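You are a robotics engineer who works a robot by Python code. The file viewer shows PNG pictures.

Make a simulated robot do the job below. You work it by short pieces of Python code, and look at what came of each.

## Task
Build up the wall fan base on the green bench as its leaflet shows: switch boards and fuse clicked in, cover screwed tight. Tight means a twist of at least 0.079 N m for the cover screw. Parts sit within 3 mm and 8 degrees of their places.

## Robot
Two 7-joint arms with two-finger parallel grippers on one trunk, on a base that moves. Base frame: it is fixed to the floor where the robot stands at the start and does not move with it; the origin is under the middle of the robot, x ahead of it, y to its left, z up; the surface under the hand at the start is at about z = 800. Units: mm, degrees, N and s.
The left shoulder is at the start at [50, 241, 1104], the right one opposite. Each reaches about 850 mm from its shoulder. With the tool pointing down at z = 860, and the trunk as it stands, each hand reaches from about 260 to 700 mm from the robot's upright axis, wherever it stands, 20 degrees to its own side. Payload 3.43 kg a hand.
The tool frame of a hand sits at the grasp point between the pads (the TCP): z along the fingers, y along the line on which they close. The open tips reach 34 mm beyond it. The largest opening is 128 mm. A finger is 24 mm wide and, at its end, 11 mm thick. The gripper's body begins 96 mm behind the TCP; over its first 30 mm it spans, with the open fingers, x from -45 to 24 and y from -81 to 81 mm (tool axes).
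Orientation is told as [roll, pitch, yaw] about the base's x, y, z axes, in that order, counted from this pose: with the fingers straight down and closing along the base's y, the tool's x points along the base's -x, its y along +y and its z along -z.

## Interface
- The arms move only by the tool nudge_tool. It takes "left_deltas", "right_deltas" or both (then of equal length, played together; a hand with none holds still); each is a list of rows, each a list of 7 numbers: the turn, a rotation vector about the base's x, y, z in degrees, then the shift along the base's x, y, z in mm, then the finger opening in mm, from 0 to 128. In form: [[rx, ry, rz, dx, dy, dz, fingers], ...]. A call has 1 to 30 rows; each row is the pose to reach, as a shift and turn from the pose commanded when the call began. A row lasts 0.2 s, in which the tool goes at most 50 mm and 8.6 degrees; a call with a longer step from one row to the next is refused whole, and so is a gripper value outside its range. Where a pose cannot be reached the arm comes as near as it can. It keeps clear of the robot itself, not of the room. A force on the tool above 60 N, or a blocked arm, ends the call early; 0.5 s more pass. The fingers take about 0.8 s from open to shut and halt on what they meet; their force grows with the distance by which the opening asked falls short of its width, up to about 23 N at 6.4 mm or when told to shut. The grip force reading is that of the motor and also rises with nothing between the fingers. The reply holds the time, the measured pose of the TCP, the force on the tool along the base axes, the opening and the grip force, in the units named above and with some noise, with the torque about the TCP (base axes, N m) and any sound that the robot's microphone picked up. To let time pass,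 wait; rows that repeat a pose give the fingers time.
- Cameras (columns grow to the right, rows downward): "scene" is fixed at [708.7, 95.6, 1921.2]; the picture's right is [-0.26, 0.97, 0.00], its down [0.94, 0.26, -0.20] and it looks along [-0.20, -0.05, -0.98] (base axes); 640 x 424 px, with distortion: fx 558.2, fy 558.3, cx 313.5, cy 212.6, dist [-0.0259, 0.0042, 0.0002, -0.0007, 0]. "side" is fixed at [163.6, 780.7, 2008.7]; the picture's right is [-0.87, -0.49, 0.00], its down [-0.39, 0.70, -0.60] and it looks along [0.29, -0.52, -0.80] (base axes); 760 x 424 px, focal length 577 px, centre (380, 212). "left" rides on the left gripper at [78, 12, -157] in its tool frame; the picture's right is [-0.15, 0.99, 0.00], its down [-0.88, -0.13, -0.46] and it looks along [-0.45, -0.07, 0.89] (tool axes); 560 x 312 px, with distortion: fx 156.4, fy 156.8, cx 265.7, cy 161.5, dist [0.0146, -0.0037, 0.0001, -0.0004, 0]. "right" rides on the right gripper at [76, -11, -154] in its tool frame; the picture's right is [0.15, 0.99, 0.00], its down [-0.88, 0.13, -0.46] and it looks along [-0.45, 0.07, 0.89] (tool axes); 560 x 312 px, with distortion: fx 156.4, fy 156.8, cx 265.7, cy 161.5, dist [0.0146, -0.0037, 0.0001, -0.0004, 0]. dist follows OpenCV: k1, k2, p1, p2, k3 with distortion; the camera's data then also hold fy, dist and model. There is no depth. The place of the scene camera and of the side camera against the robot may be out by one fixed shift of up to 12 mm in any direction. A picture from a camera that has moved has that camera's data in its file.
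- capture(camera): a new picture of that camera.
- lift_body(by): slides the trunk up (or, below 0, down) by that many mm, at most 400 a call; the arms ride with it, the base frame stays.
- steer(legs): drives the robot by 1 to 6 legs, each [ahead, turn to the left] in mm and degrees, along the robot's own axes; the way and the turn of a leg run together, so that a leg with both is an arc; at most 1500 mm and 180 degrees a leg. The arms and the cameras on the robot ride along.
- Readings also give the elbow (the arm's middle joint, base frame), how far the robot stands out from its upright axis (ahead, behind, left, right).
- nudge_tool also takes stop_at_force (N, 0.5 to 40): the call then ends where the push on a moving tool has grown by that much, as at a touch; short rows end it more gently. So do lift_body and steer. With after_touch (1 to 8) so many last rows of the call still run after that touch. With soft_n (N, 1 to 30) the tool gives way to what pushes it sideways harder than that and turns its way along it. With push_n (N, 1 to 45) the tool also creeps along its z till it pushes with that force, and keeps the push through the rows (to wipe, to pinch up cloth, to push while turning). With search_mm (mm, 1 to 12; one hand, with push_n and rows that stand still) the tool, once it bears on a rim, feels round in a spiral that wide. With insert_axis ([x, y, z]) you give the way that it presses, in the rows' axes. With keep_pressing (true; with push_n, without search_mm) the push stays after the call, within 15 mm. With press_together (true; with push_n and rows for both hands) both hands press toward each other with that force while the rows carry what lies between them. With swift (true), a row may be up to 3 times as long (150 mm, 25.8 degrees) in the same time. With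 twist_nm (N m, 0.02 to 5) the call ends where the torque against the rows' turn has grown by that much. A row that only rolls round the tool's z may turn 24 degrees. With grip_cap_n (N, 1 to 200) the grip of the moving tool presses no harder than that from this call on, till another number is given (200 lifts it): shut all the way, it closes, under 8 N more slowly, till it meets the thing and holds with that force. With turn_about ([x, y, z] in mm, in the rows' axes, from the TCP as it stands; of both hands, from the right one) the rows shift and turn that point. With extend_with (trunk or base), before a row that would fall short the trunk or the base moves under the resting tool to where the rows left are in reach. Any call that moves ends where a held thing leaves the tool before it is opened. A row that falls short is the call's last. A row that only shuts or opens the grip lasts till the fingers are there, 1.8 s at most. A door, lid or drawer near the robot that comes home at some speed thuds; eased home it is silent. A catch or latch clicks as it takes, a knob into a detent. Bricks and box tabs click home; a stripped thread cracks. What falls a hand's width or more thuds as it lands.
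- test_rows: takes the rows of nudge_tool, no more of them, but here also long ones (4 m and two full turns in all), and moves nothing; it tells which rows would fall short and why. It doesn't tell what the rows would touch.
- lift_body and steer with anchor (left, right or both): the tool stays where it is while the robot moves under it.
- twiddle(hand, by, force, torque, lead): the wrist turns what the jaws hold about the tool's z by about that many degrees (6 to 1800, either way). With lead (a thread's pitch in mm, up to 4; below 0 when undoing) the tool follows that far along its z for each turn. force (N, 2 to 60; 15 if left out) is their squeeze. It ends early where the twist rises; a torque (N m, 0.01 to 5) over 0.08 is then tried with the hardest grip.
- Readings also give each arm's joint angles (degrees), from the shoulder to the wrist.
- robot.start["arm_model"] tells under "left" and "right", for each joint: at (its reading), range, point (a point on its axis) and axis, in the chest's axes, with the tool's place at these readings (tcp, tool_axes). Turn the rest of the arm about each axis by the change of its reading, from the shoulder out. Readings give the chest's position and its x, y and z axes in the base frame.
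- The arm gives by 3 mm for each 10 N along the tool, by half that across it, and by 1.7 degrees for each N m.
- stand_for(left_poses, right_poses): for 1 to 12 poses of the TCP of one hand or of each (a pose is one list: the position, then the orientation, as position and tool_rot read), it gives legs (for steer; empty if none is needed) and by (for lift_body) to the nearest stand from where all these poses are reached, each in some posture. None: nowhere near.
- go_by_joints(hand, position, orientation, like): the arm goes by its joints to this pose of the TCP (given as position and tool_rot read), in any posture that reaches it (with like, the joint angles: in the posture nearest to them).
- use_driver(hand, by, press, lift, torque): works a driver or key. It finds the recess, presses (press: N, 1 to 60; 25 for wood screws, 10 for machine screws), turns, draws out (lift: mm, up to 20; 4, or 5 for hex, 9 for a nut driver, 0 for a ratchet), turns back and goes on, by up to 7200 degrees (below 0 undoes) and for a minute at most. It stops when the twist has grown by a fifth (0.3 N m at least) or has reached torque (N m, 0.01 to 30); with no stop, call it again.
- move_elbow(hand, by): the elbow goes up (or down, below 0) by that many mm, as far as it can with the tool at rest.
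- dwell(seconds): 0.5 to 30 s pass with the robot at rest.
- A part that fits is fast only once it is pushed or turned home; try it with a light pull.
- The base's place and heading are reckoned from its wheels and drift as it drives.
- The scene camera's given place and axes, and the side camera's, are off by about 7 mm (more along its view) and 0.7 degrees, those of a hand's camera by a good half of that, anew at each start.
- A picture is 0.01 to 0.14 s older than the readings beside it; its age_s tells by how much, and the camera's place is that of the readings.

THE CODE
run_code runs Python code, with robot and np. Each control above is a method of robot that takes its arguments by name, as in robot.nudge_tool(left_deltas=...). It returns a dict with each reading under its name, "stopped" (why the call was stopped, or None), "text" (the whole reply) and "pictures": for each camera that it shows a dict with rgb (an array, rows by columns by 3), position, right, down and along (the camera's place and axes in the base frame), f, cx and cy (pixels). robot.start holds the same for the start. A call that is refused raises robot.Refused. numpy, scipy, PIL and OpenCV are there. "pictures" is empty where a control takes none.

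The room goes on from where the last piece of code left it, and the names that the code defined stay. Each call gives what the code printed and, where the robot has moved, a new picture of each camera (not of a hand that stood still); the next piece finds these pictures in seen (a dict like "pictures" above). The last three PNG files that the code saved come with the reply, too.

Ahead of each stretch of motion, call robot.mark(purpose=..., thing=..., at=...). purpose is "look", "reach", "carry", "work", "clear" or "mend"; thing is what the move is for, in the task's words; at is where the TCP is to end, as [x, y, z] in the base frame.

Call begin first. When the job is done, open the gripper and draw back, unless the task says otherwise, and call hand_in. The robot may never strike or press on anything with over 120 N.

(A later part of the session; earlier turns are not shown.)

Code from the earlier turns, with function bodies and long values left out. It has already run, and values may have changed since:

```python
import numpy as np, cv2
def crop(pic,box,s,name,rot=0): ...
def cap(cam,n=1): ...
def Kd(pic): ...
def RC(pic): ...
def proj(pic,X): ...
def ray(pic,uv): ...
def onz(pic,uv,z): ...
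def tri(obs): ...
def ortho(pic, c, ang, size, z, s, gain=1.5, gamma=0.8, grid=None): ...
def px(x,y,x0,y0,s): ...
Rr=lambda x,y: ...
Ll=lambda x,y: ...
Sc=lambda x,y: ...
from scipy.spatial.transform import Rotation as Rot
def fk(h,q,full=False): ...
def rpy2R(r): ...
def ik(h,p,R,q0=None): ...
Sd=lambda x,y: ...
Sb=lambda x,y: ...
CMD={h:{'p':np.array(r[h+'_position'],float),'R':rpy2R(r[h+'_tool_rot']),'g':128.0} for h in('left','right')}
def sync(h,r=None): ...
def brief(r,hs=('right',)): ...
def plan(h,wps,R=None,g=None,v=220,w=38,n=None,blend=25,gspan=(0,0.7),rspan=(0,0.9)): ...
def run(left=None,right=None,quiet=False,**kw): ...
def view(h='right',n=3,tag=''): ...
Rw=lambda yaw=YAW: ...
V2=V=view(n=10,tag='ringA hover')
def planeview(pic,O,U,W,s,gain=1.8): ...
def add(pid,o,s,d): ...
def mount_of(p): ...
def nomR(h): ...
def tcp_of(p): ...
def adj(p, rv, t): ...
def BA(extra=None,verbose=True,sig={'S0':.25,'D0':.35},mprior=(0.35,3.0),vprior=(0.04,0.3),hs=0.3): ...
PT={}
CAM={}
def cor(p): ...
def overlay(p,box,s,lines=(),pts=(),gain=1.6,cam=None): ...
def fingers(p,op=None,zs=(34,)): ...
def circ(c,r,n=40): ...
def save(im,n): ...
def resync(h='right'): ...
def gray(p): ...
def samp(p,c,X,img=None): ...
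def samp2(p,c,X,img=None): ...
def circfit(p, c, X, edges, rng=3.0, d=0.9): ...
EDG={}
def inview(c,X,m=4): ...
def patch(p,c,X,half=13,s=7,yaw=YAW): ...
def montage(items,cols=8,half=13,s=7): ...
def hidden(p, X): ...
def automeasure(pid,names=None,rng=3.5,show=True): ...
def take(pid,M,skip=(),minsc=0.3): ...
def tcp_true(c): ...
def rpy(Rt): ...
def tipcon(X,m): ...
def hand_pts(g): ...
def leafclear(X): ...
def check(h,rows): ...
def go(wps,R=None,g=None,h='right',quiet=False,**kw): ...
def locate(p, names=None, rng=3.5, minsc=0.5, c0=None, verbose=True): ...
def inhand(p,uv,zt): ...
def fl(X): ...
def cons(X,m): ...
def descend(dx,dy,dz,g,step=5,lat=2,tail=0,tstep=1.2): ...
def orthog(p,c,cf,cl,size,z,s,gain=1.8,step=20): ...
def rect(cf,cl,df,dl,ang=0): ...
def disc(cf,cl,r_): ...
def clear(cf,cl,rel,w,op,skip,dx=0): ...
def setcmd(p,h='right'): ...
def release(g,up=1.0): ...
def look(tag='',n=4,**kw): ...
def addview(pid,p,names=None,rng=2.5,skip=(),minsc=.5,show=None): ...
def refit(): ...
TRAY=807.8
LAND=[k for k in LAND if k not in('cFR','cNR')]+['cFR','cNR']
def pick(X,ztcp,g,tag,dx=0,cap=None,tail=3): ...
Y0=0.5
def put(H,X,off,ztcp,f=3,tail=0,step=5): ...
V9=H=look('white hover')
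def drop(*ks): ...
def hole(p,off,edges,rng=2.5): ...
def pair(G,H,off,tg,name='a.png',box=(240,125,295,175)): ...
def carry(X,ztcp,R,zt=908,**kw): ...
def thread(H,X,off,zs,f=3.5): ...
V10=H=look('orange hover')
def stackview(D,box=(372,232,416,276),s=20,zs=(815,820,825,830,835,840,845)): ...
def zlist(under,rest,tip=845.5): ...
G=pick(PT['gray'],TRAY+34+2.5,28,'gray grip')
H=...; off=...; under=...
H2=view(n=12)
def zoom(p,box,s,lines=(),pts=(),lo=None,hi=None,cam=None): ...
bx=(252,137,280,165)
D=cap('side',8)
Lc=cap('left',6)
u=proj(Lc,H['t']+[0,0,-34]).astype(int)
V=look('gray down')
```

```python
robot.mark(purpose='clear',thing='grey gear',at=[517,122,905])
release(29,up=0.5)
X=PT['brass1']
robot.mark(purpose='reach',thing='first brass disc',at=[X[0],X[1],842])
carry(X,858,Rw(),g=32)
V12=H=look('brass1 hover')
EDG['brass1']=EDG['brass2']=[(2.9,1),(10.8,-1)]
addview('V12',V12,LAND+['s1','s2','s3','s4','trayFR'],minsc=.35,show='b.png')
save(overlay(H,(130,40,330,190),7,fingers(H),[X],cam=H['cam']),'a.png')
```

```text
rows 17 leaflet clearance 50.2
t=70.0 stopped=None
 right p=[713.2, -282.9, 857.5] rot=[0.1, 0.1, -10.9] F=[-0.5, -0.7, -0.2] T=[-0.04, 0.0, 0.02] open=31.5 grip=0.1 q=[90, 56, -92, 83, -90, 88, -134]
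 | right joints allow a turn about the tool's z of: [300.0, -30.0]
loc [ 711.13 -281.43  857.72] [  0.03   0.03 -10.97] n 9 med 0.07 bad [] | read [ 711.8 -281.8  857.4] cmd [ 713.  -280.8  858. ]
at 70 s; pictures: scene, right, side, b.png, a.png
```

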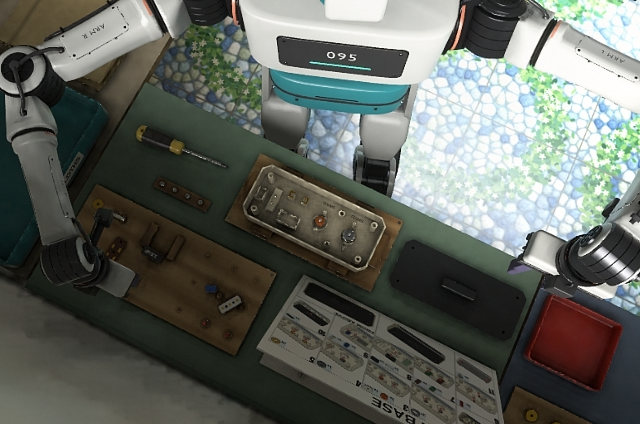

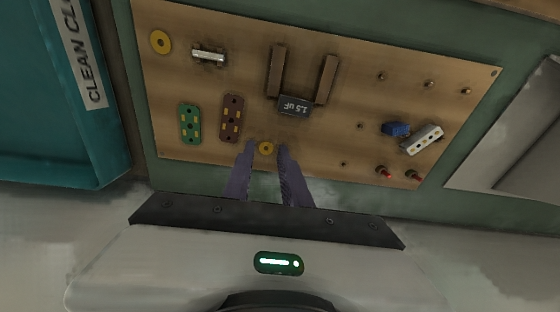

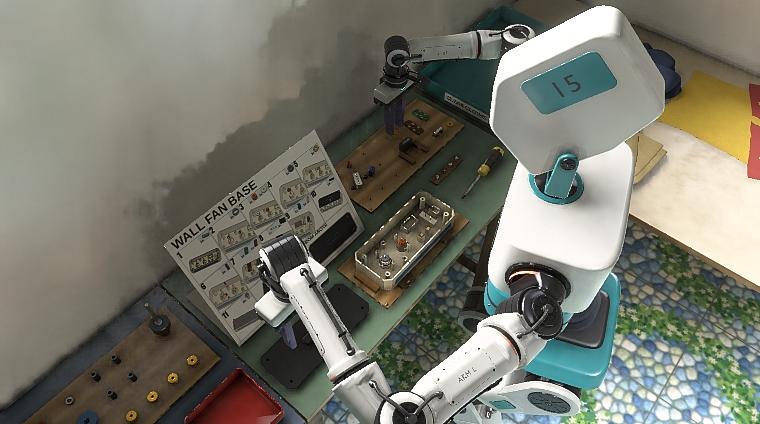

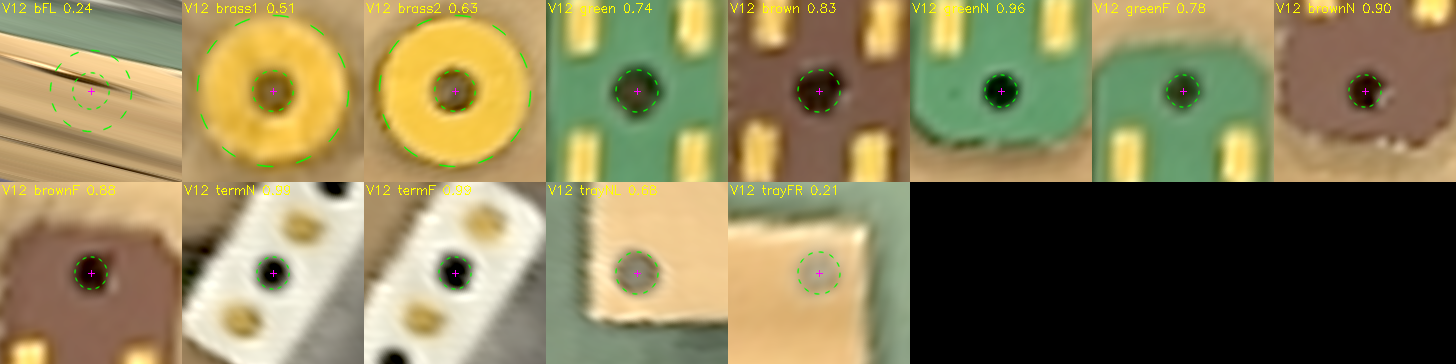

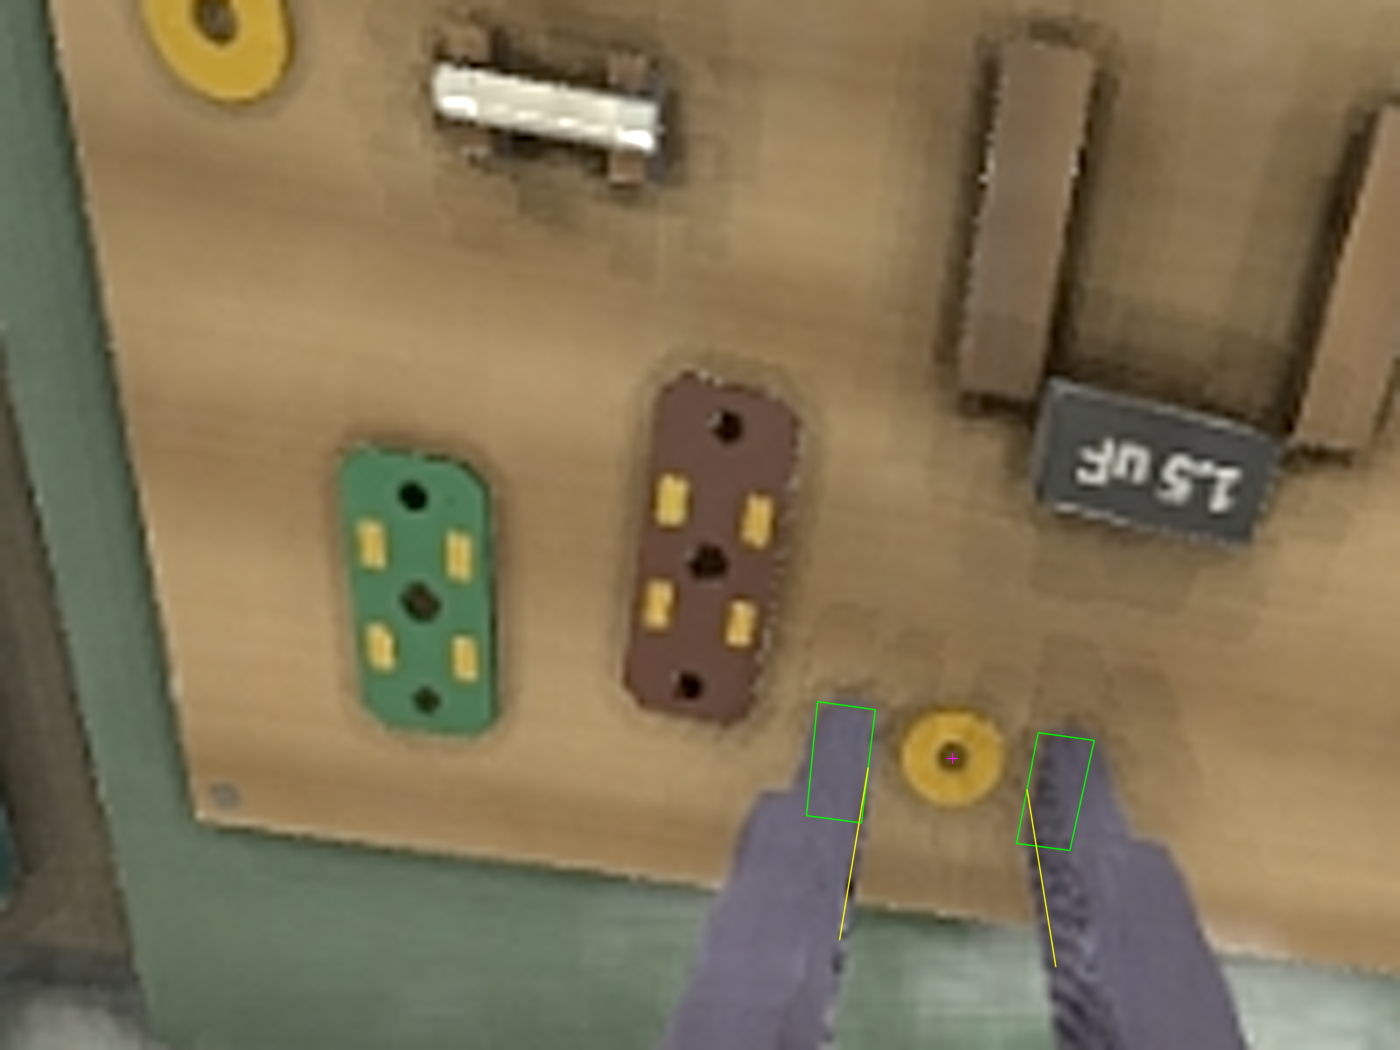

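```python
def pickthin(X,g,tag,dx=0,zsurf=None,R=None):
    zsurf=TRAY if zsurf is None else zsurf
    c=CMD['right']; d=np.array(X)+c['R']@[-dx,-Y0,0]-c['p']; z0=c['p'][2]; zt=zsurf+34.3
    zs=list(np.arange(z0-4.5,zt+4,-4.5))+[zt+3,zt+1.8,zt+.8,zt,zt-.7,zt-1.4,zt-2.1,zt-2.8]
    rv=np.zeros(3) if R is None else Rot.from_matrix(R@c['R'].T).as_rotvec(degrees=True)
    r=run(right=[[*(rv*min(1,(i+1)/2)),d[0]*min(1,(i+1)/2),d[1]*min(1,(i+1)/2),z-z0,g] for i,z in enumerate(zs)],stop_at_force=2.5)
    if r['right_position'][2]>zt+3: return None
    r=run(right=[[0,0,0,0,0,0,0]]*2)
    p=look(tag); o=p['R'].T@(np.array(X)-p['t']); print('part in tool',o.round(2)); p['off']=o
    return p
drop('brass1')
G=pickthin(PT['brass1'],32,'brass1 grip')
if G is not None:
    off=hole(G,G['off'],[(2.9,1)]); under=G['t'][2]-TRAY; print('under',under)
    save(zoom(G,(245,130,290,172),20,[circ(G['t']+G['R']@off,3),circ(G['t']+G['R']@off,10.8)]),'a.png')
```

```text
t=72.6 stopped=stopped in row 10 (right hand): the force on the tool changed by as much as was asked; the commanded pose now lies on the row's line, as far along as the tool got
 right p=[713.9, -280.4, 841.9] rot=[0.1, 0.1, -10.9] F=[0.4, 1.3, 0.6] T=[-0.02, -0.04, 0.0] open=31.5 grip=0.1 q=[88, 56, -92, 82, -90, 86, -134]
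 | right joints allow a turn about the tool's z of: [300.0, -30.0] | stopped in row 10 (right hand): the force on the tool changed by as much as was asked; the commanded pose now lies on the row's line, as far along as the tool got
t=73.6 stopped=None
 right p=[713.9, -280.4, 841.9] rot=[0.1, 0.1, -10.9] F=[0.1, 0.3, 0.6] T=[0.0, 0.03, 0.03] open=18.5 grip=23.7 q=[88, 56, -92, 82, -90, 86, -134]
 | left_mean force: [-0.04, -0.25, 0.17] | right_mean force: [-0.02, 0.01, 0.07] | right joints allow a turn about the tool's z of: [300.0, -30.0]
loc [ 713.16 -280.48  842.42] [ 1.000e-02  7.000e-02 -1.096e+01] n 10 med 0.11 bad ['brass2'] | read [ 714.3 -281.1  842.2] cmd [ 713.9 -280.4  841.9]
part in tool [ 0.1  -0.41 31.96]
hole in tool [-2.08  0.51 31.96] score 0.86
under 34.62441370817271
at 74 s; pictures: scene, right, side, a.png
```

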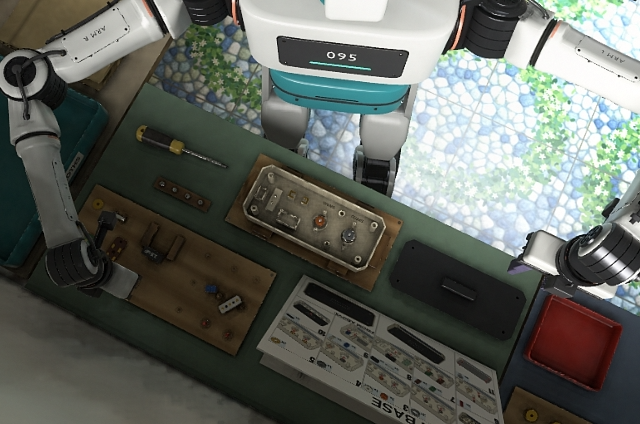

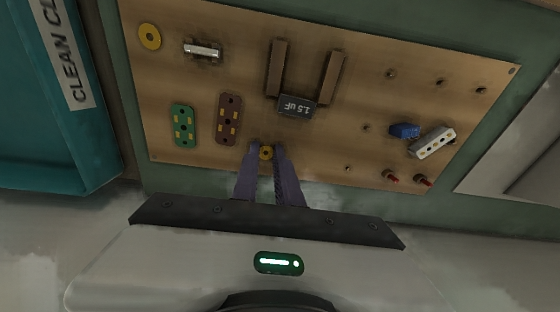

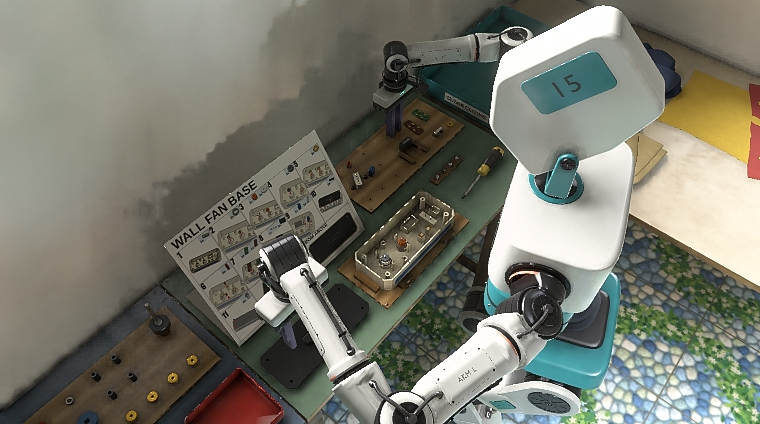

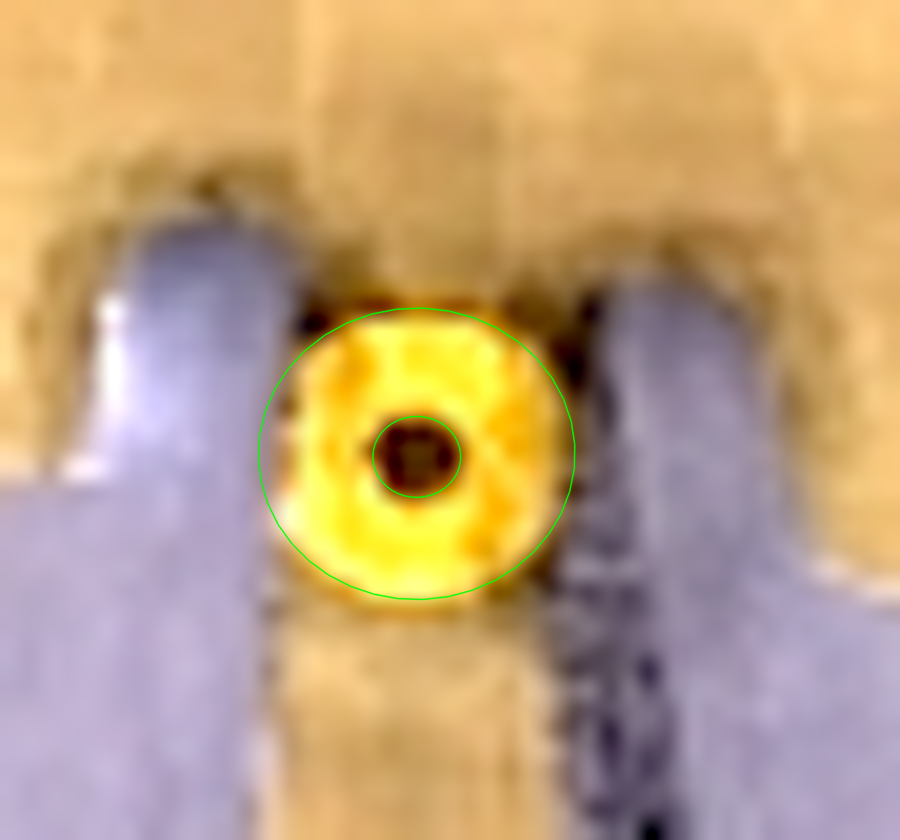

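```python
X=PT['sp1']-Rw()@off
robot.mark(purpose='carry',thing='first brass disc',at=[X[0],X[1],839.5+under])
carry(X,845.5+under+7,Rw(),zt=908)
H=look('brass1 over sp1',n=6); off2=hole(H,off,[(10.6,-1)],2.5)
bx=(248,134,284,170)
save(np.hstack([zoom(G,bx,20,[circ(G['t']+G['R']@off,3),circ(G['t']+G['R']@off,10.8)]),zoom(H,bx,20,[circ(H['t']+H['R']@off,3),circ(H['t']+H['R']@off,10.8)],[PT['sp1']])]),'a.png')
print('to go',(PT['sp1']-H['t']-H['R']@off).round(2))
```

```text
rows 17 leaflet clearance 49.9
t=77.4 stopped=None
 right p=[514.7, 123.3, 885.7] rot=[-0.1, -0.1, -11.0] F=[-0.2, -0.3, -0.2] T=[0.02, -0.04, -0.02] open=18.5 grip=23.4 q=[93, 4, -90, 94, -87, 90, -70]
 | right joints allow a turn about the tool's z of: [240.0, -100.0]
loc [515.18 123.69 886.47] [ -0.15  -0.22 -11.1 ] n 11 med 0.07 bad [] | read [515.1 123.4 886.8] cmd [514.3 123.1 887.1]
hole in tool [-3.51 -3.6  31.97] score 0.11
to go [-1.   -0.52 -9.18]
at 77 s; pictures: scene, right, side, a.png
```

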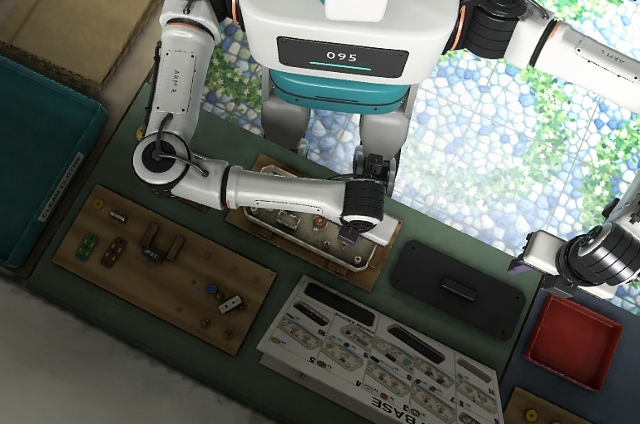

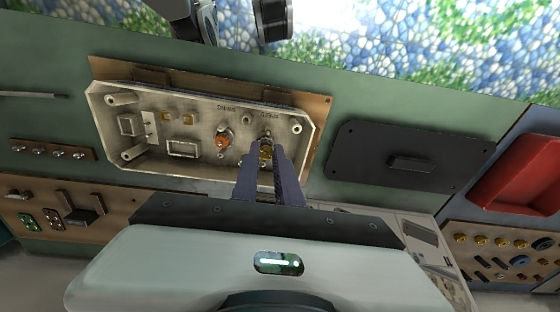

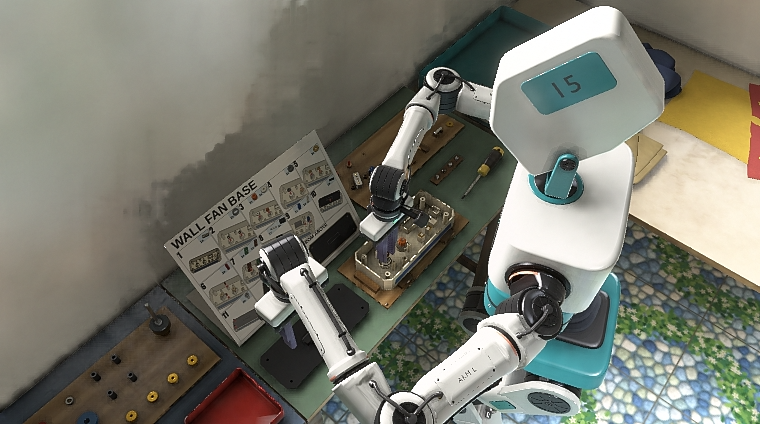

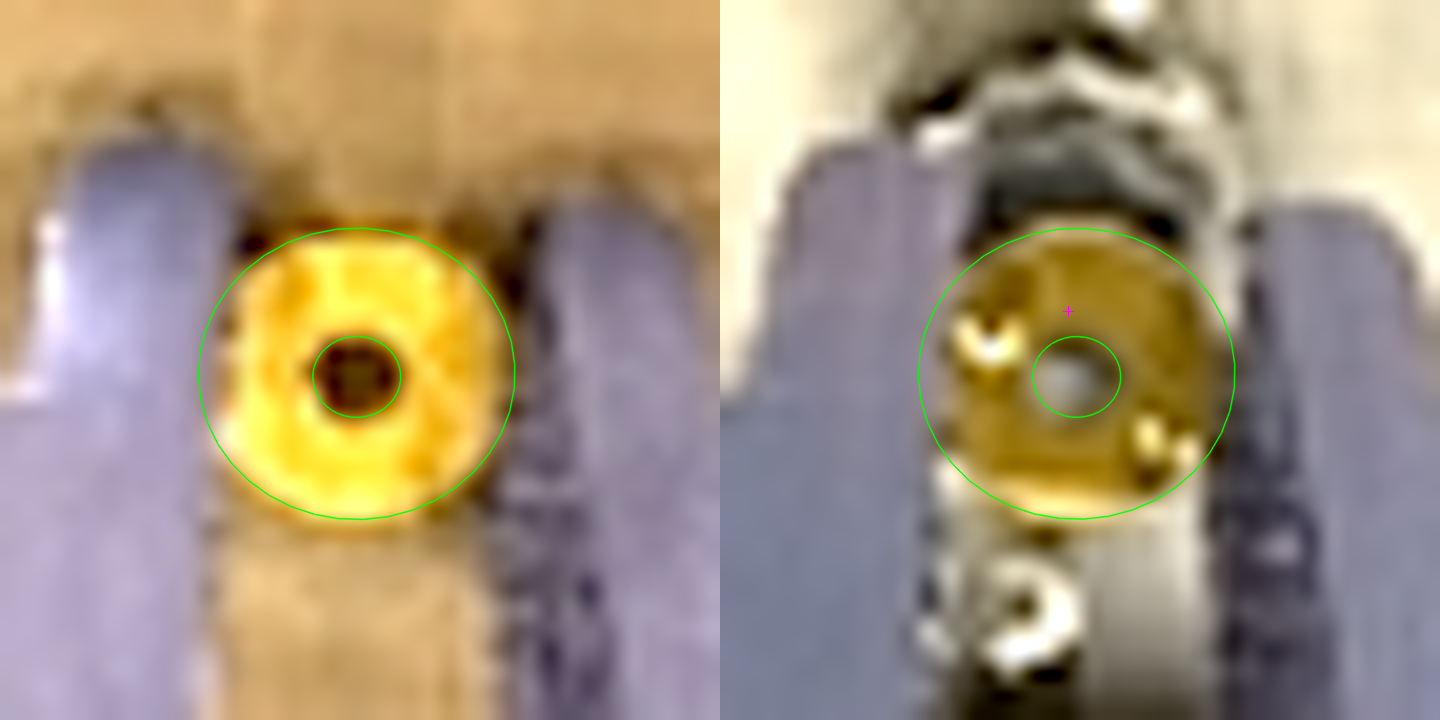

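```python
r=thread(H,PT['sp1'],off,zlist(under,839.5),f=3)
V=look('brass1 down'); print('underside',V['t'][2]-under)
save(overlay(V,(225,120,305,180),16,[],[PT['sp1']],gain=1.3,cam=V['cam']),'a.png')
```

```text
corr [-1.   -0.52]
t=79.2 stopped=None
 right p=[514.9, 121.2, 873.4] rot=[-0.1, -0.2, -11.0] F=[0.6, 0.7, 2.4] T=[-0.01, 0.01, -0.02] open=18.5 grip=23.0 q=[92, 4, -91, 94, -88, 89, -70]
 | right joints allow a turn about the tool's z of: [240.0, -100.0]
loc [514.42 122.7  873.52] [ -0.16  -0.29 -11.07] n 11 med 0.08 bad [] | read [514.1 122.3 872.5] cmd [514.2 123.2 872.1]
underside 838.8996619106658
at 79 s; pictures: scene, right, side, a.png
```

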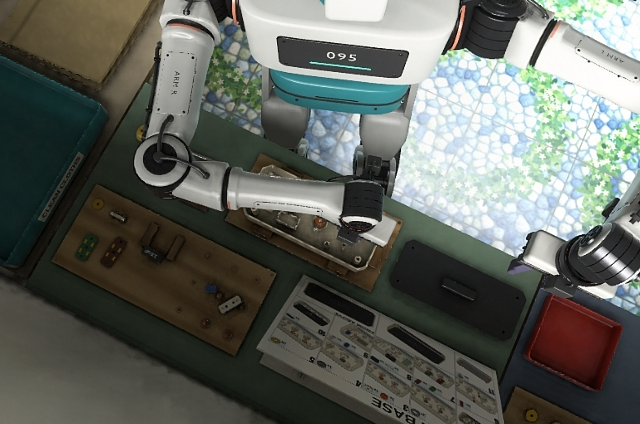

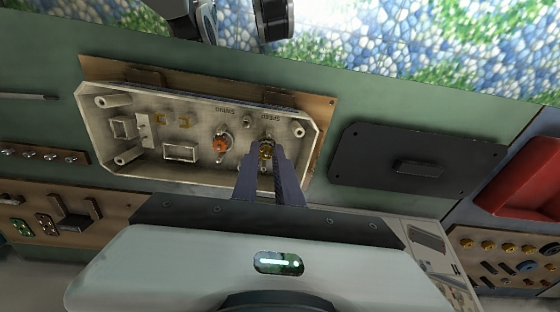

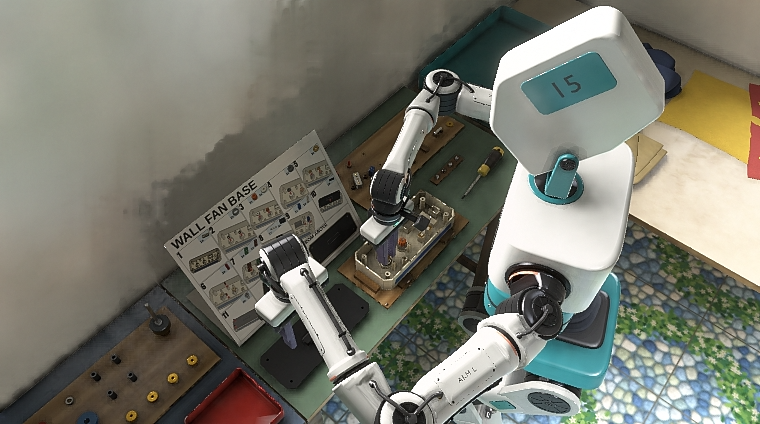

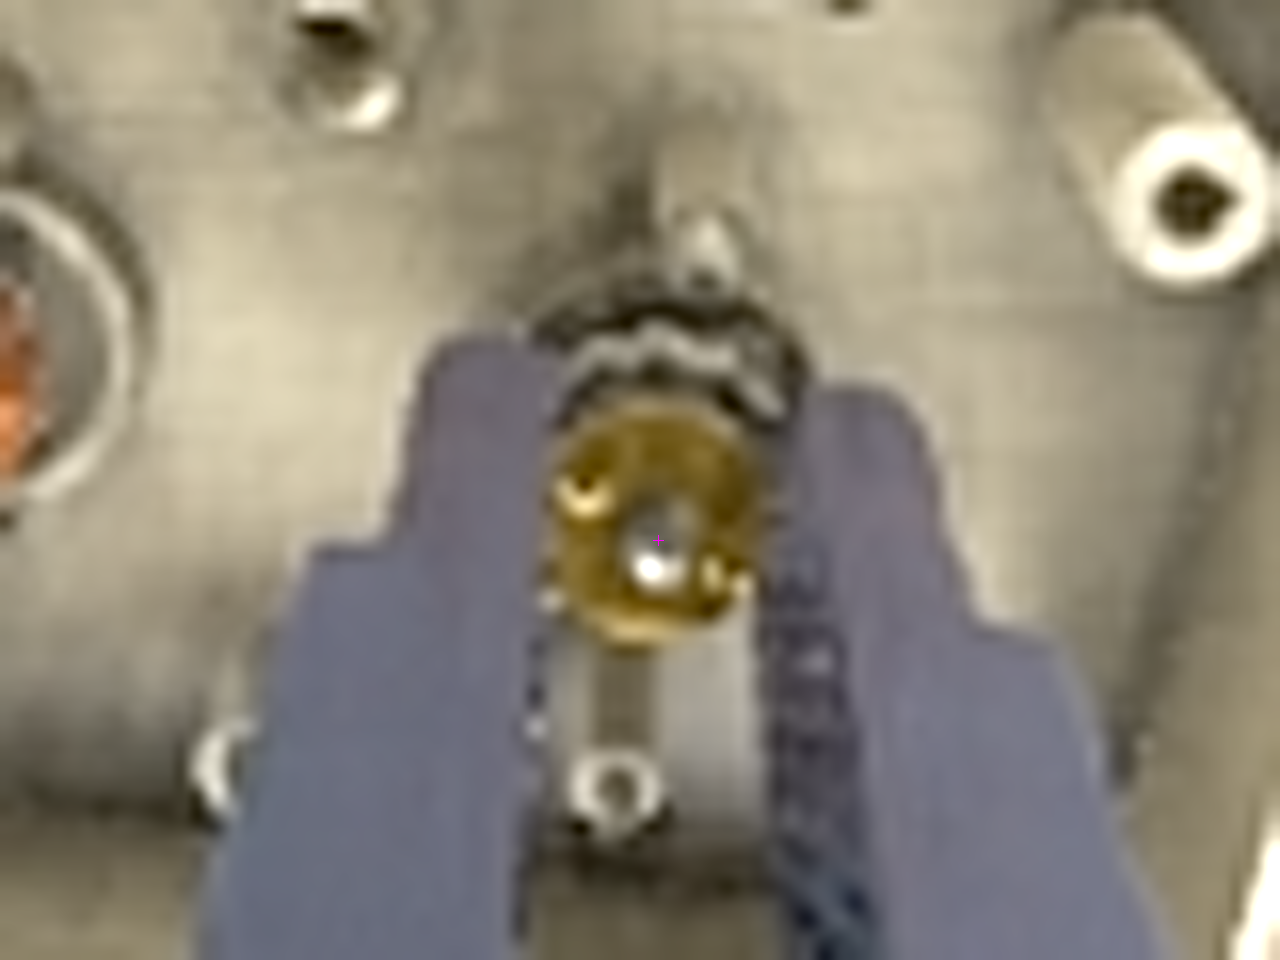

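```python
bn=tri([(CAM['S0'],np.array([12,268.])),(V12['cam'],np.array([118,176.])),(V2['cam'],np.array([78,190.]))]); print(fl(bn[0]),bn[1])
bn2=tri([(CAM['S0'],np.array([108,113.])),(CAM['R1'],np.array([128,14.]))]); print(fl(bn2[0]),bn2[1])
if bn[0][2]<915 or fl(bn[0])[1]<-350:
    robot.mark(purpose='clear',thing='first brass disc',at=[514,123,905])
    release(31,up=0.6)
    X=PT['brass2']
    robot.mark(purpose='reach',thing='second brass disc',at=[X[0],X[1],842])
    carry(X,860,Rw(),g=31)
    LAND+=['s1','s2','s3','s4']
    V13=H=look('brass2 hover')
    addview('V13',V13,LAND,minsc=.4,show='b.png')
    save(overlay(H,(200,60,400,190),7,fingers(H),[X],cam=H['cam']),'a.png')
```

```text
[ 843.30188332 -364.91832827  798.43275512] [array([-0.4,  0.6]), array([4.8, 0.5]), array([-3.9, -0.7])]
[ 465.24415424 -363.37241017  784.65813876] [array([-0.1, -0.1]), array([0.1, 0.1])]
rows 19 leaflet clearance 77.1
t=84.9 stopped=None
 right p=[585.7, -390.2, 857.7] rot=[-0.1, -0.2, -11.0] F=[-0.1, 0.6, -0.4] T=[0.02, 0.0, -0.02] open=30.6 grip=0.1 q=[86, 87, -88, 108, -91, 88, -139]
 | right joints allow a turn about the tool's z of: [310.0, -30.0]
loc [ 584.06 -389.35  859.24] [ -0.14  -0.25 -11.01] n 8 med 0.09 bad ['brass2'] | read [ 585.3 -390.3  858.7] cmd [ 585.5 -389.3  860. ]
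at 85 s; pictures: scene, right, side, b.png, a.png
```

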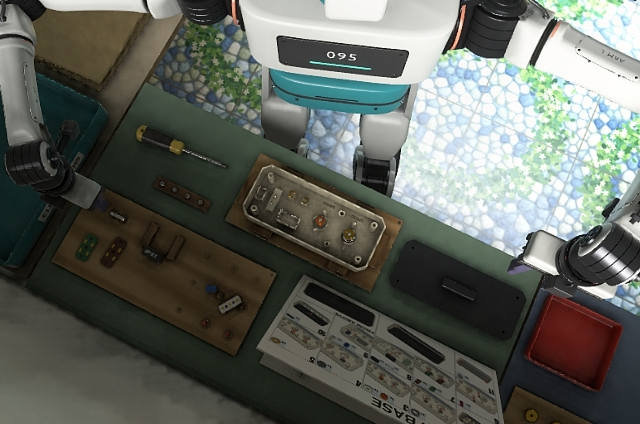

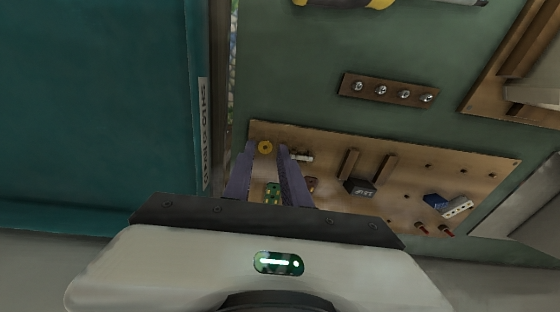

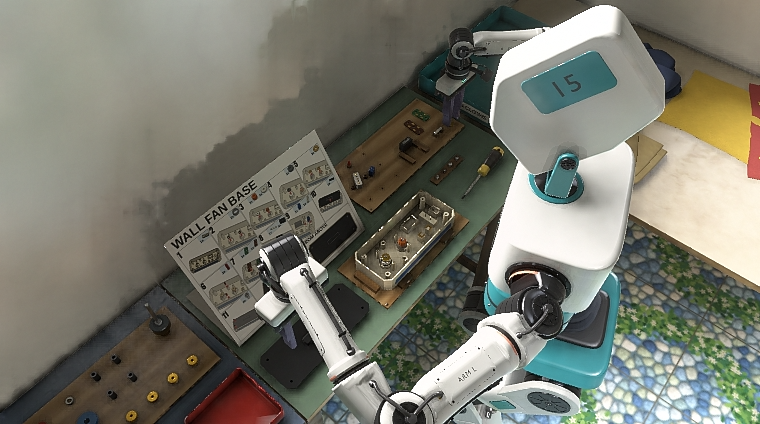

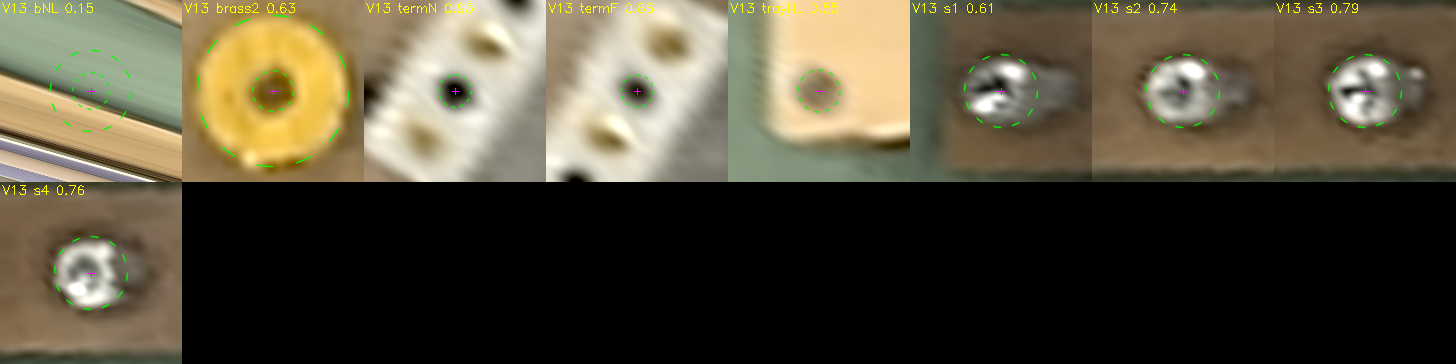

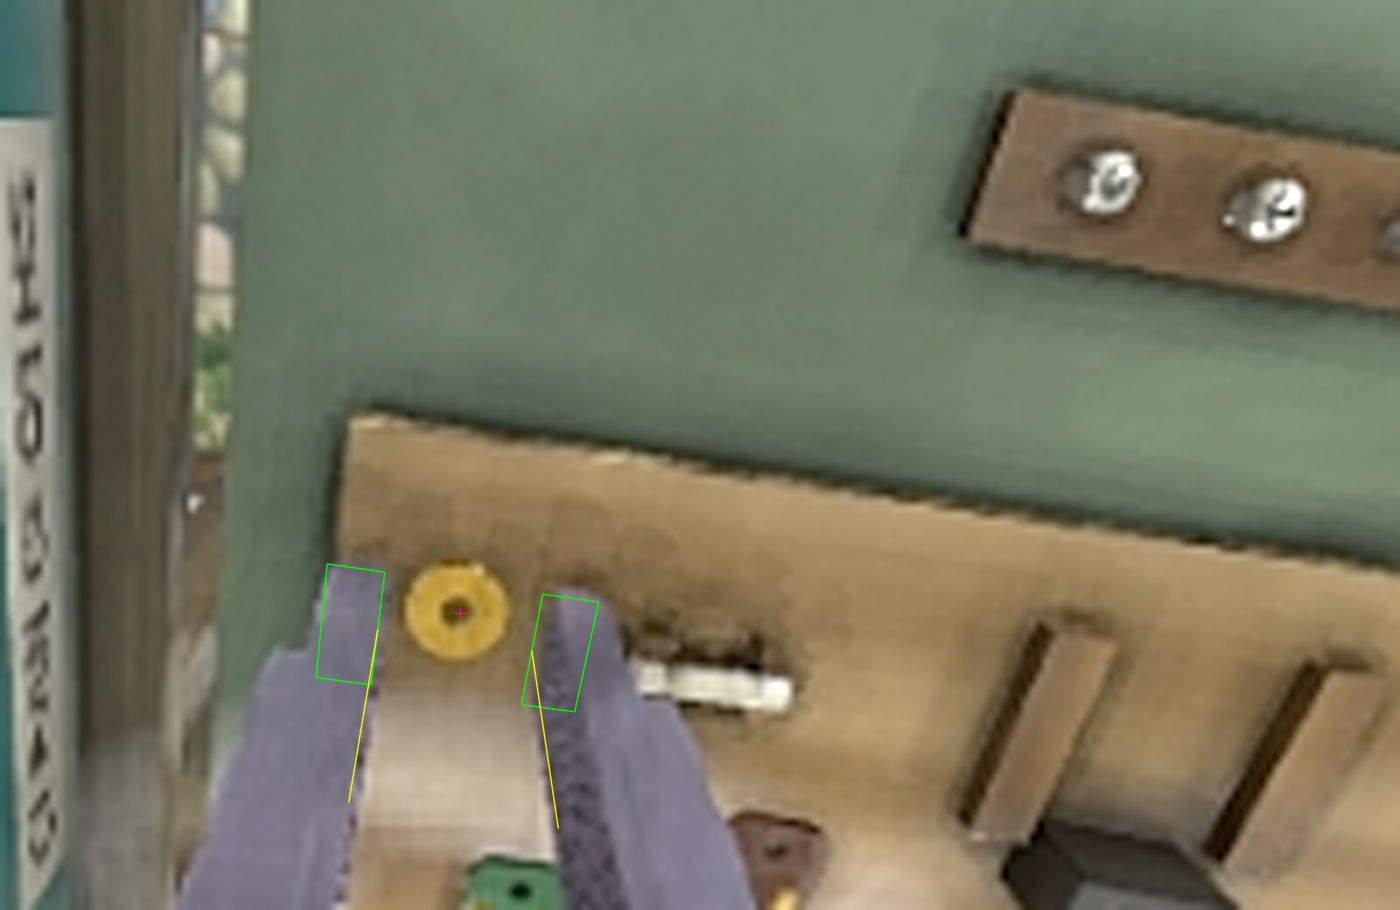

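```python
X,sc=circfit(H,H['cam'],PT['brass2'],EDG['brass2']); print(X-PT['brass2'],sc)
drop('brass2')
G=pickthin(X,31,'brass2 grip')
if G is not None and 16<G['open']<23:
    off=hole(G,G['off'],[(2.9,1)],3.5); under=G['t'][2]-TRAY; print('under',under)
    X=PT['sp2']-Rw()@off
    robot.mark(purpose='carry',thing='second brass disc',at=[X[0],X[1],839+under])
    carry(X,845.5+under+7,Rw(),zt=908)
    H=look('brass2 over sp2',n=6)
    bx=(248,134,284,170)
    save(np.hstack([zoom(G,bx,20,[circ(G['t']+G['R']@off,3),circ(G['t']+G['R']@off,10.8)]),zoom(H,bx,20,[circ(H['t']+H['R']@off,3),circ(H['t']+H['R']@off,10.8)],[PT['sp2']])]),'a.png')
    print('to go',(PT['sp2']-H['t']-H['R']@off).round(2))
```

```text
[-0.32910767 -0.95426025  0.        ] 0.6315159797668457
t=87.2 stopped=stopped in row 9 (right hand): the force on the tool changed by as much as was asked; the commanded pose now lies on the row's line, as far along as the tool got
 right p=[586.1, -391.0, 841.5] rot=[-0.1, -0.2, -11.0] F=[0.1, -0.3, 0.7] T=[0.01, 0.02, 0.01] open=30.6 grip=0.1 q=[84, 87, -89, 108, -92, 85, -140]
 | right joints allow a turn about the tool's z of: [310.0, -30.0] | stopped in row 9 (right hand): the force on the tool changed by as much as was asked; the commanded pose now lies on the row's line, as far along as the tool got
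t=88.1 stopped=None
 right p=[586.1, -391.0, 841.5] rot=[-0.1, -0.1, -11.0] F=[-0.2, 0.1, 0.4] T=[0.0, 0.02, -0.02] open=20.1 grip=22.9 q=[84, 87, -89, 108, -92, 85, -140]
 | left_mean force: [-0.04, 0.12, -0.12] | right_mean force: [0.03, -0.22, 0.16] | right joints allow a turn about the tool's z of: [310.0, -30.0]
loc [ 584.33 -390.13  842.  ] [ -0.08  -0.28 -11.11] n 8 med 0.07 bad [] | read [ 584.  -392.2  840.8] cmd [ 586.1 -391.   841.5]
part in tool [-0.7   0.04 31.52]
hole in tool [-0.11  0.54 31.52] score 0.93
under 34.19989308509105
rows 17 leaflet clearance 88.5
t=92.0 stopped=None
 right p=[505.2, 60.0, 886.6] rot=[-0.1, 0.0, -11.1] F=[-0.4, -0.3, -0.3] T=[-0.01, 0.01, 0.0] open=20.1 grip=23.5 q=[91, 15, -88, 108, -89, 92, -68]
 | right joints allow a turn about the tool's z of: [240.0, -100.0]
loc [505.    61.4  886.26] [ -0.15  -0.15 -11.14] n 16 med 0.1 bad [] | read [504.8  61.3 885.9] cmd [504.4  60.1 886.7]
to go [-0.68 -1.22 -9.55]
at 92 s; pictures: scene, right, side, a.png
```

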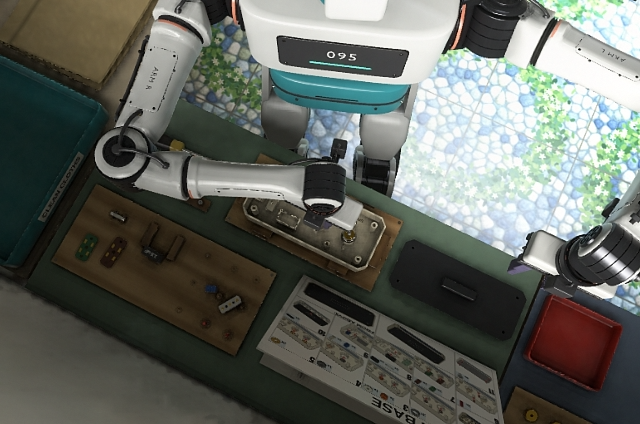

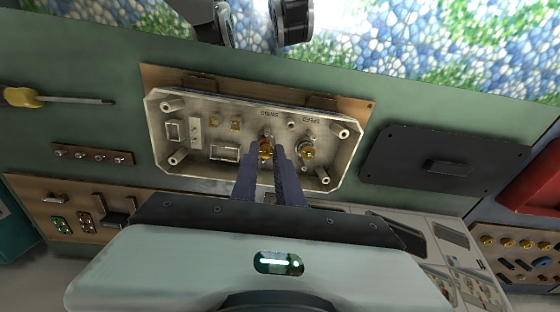

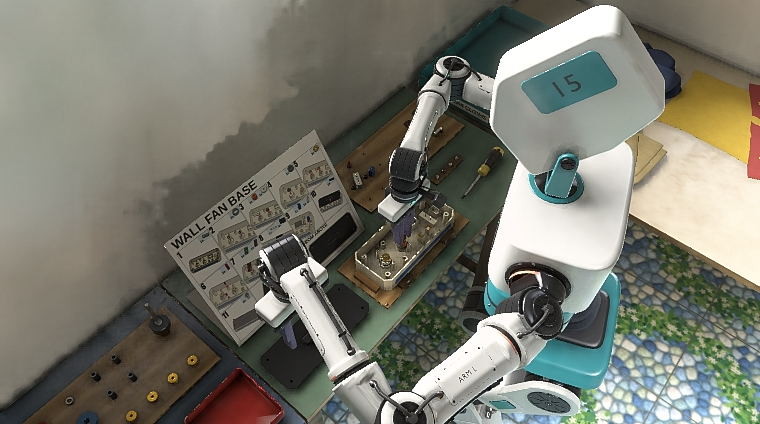

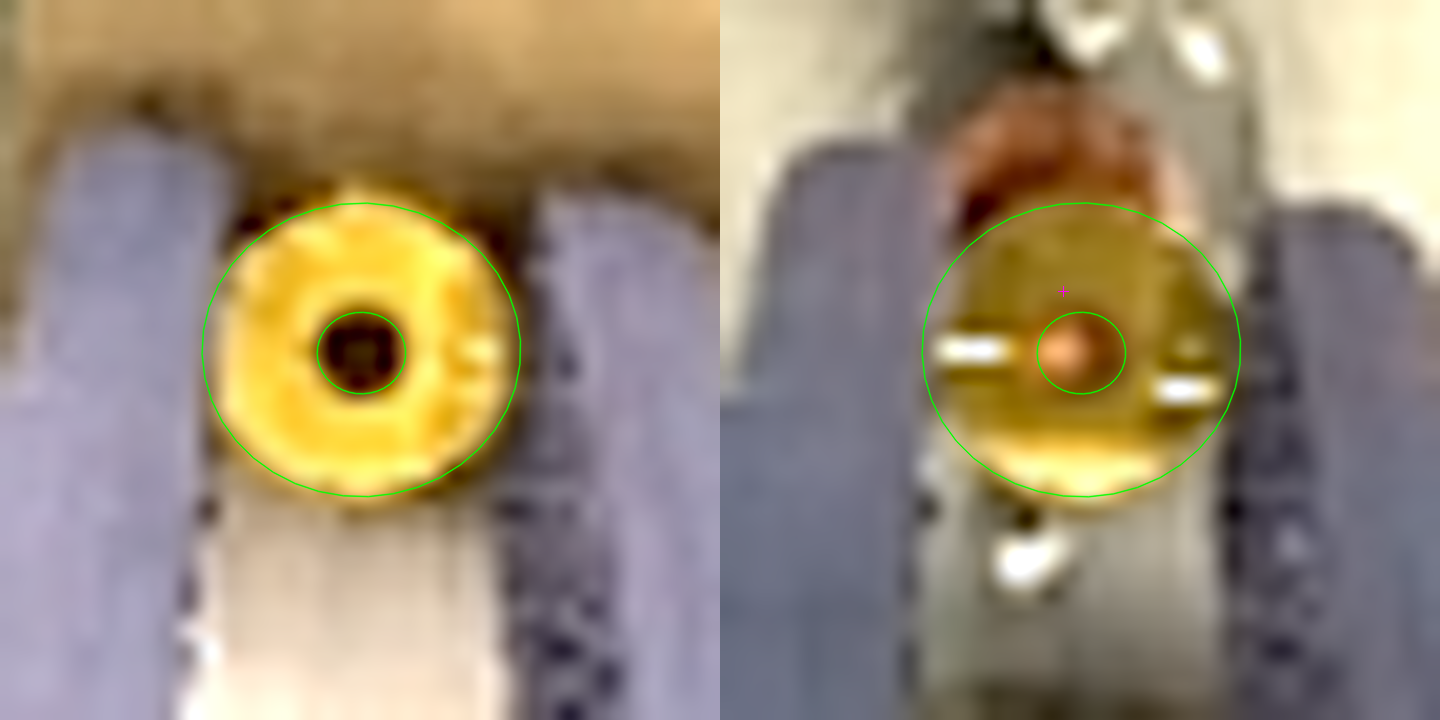

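```python
r=thread(H,PT['sp2'],off,zlist(under,839.2),f=3)
V=look('brass2 down'); print('underside',V['t'][2]-under)
save(overlay(V,(225,115,335,185),13,[],[PT['sp2']],gain=1.3,cam=V['cam']),'a.png')
tiles=[zoom(p,tuple(np.r_[proj(p['cam'],[*(PT['led1'][:2]+PT['led2'][:2])/2,820]).astype(int)-[32,18],proj(p['cam'],[*(PT['led1'][:2]+PT['led2'][:2])/2,820]).astype(int)+[32,18]]),11,[],[[*PT[k][:2],z] for k in('led1','led2') for z in(808,816,824,832)]) for p in(V2,V9,V10,V12)]
save(np.vstack([np.hstack(tiles[:2]),np.hstack(tiles[2:])]),'b.png')
```

```text
corr [-0.68 -1.22]
t=93.6 stopped=stopped in row 6 (right hand): the force on the tool changed by as much as was asked; the commanded pose now lies on the row's line, as far along as the tool got
 right p=[504.9, 58.9, 878.9] rot=[-0.2, 0.1, -11.1] F=[0.3, 0.1, 0.5] T=[0.02, 0.01, -0.02] open=20.0 grip=23.2 q=[90, 15, -88, 108, -90, 92, -68]
 | right joints allow a turn about the tool's z of: [240.0, -100.0] | stopped in row 6 (right hand): the force on the tool changed by as much as was asked; the commanded pose now lies on the row's line, as far along as the tool got
loc [504.79  59.86 878.69] [ -0.18  -0.1  -11.14] n 15 med 0.09 bad [] | read [504.   58.8 879. ] cmd [504.9  58.9 878.9]
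underside 844.4902091317318
at 94 s; pictures: scene, right, side, a.png, b.png
```

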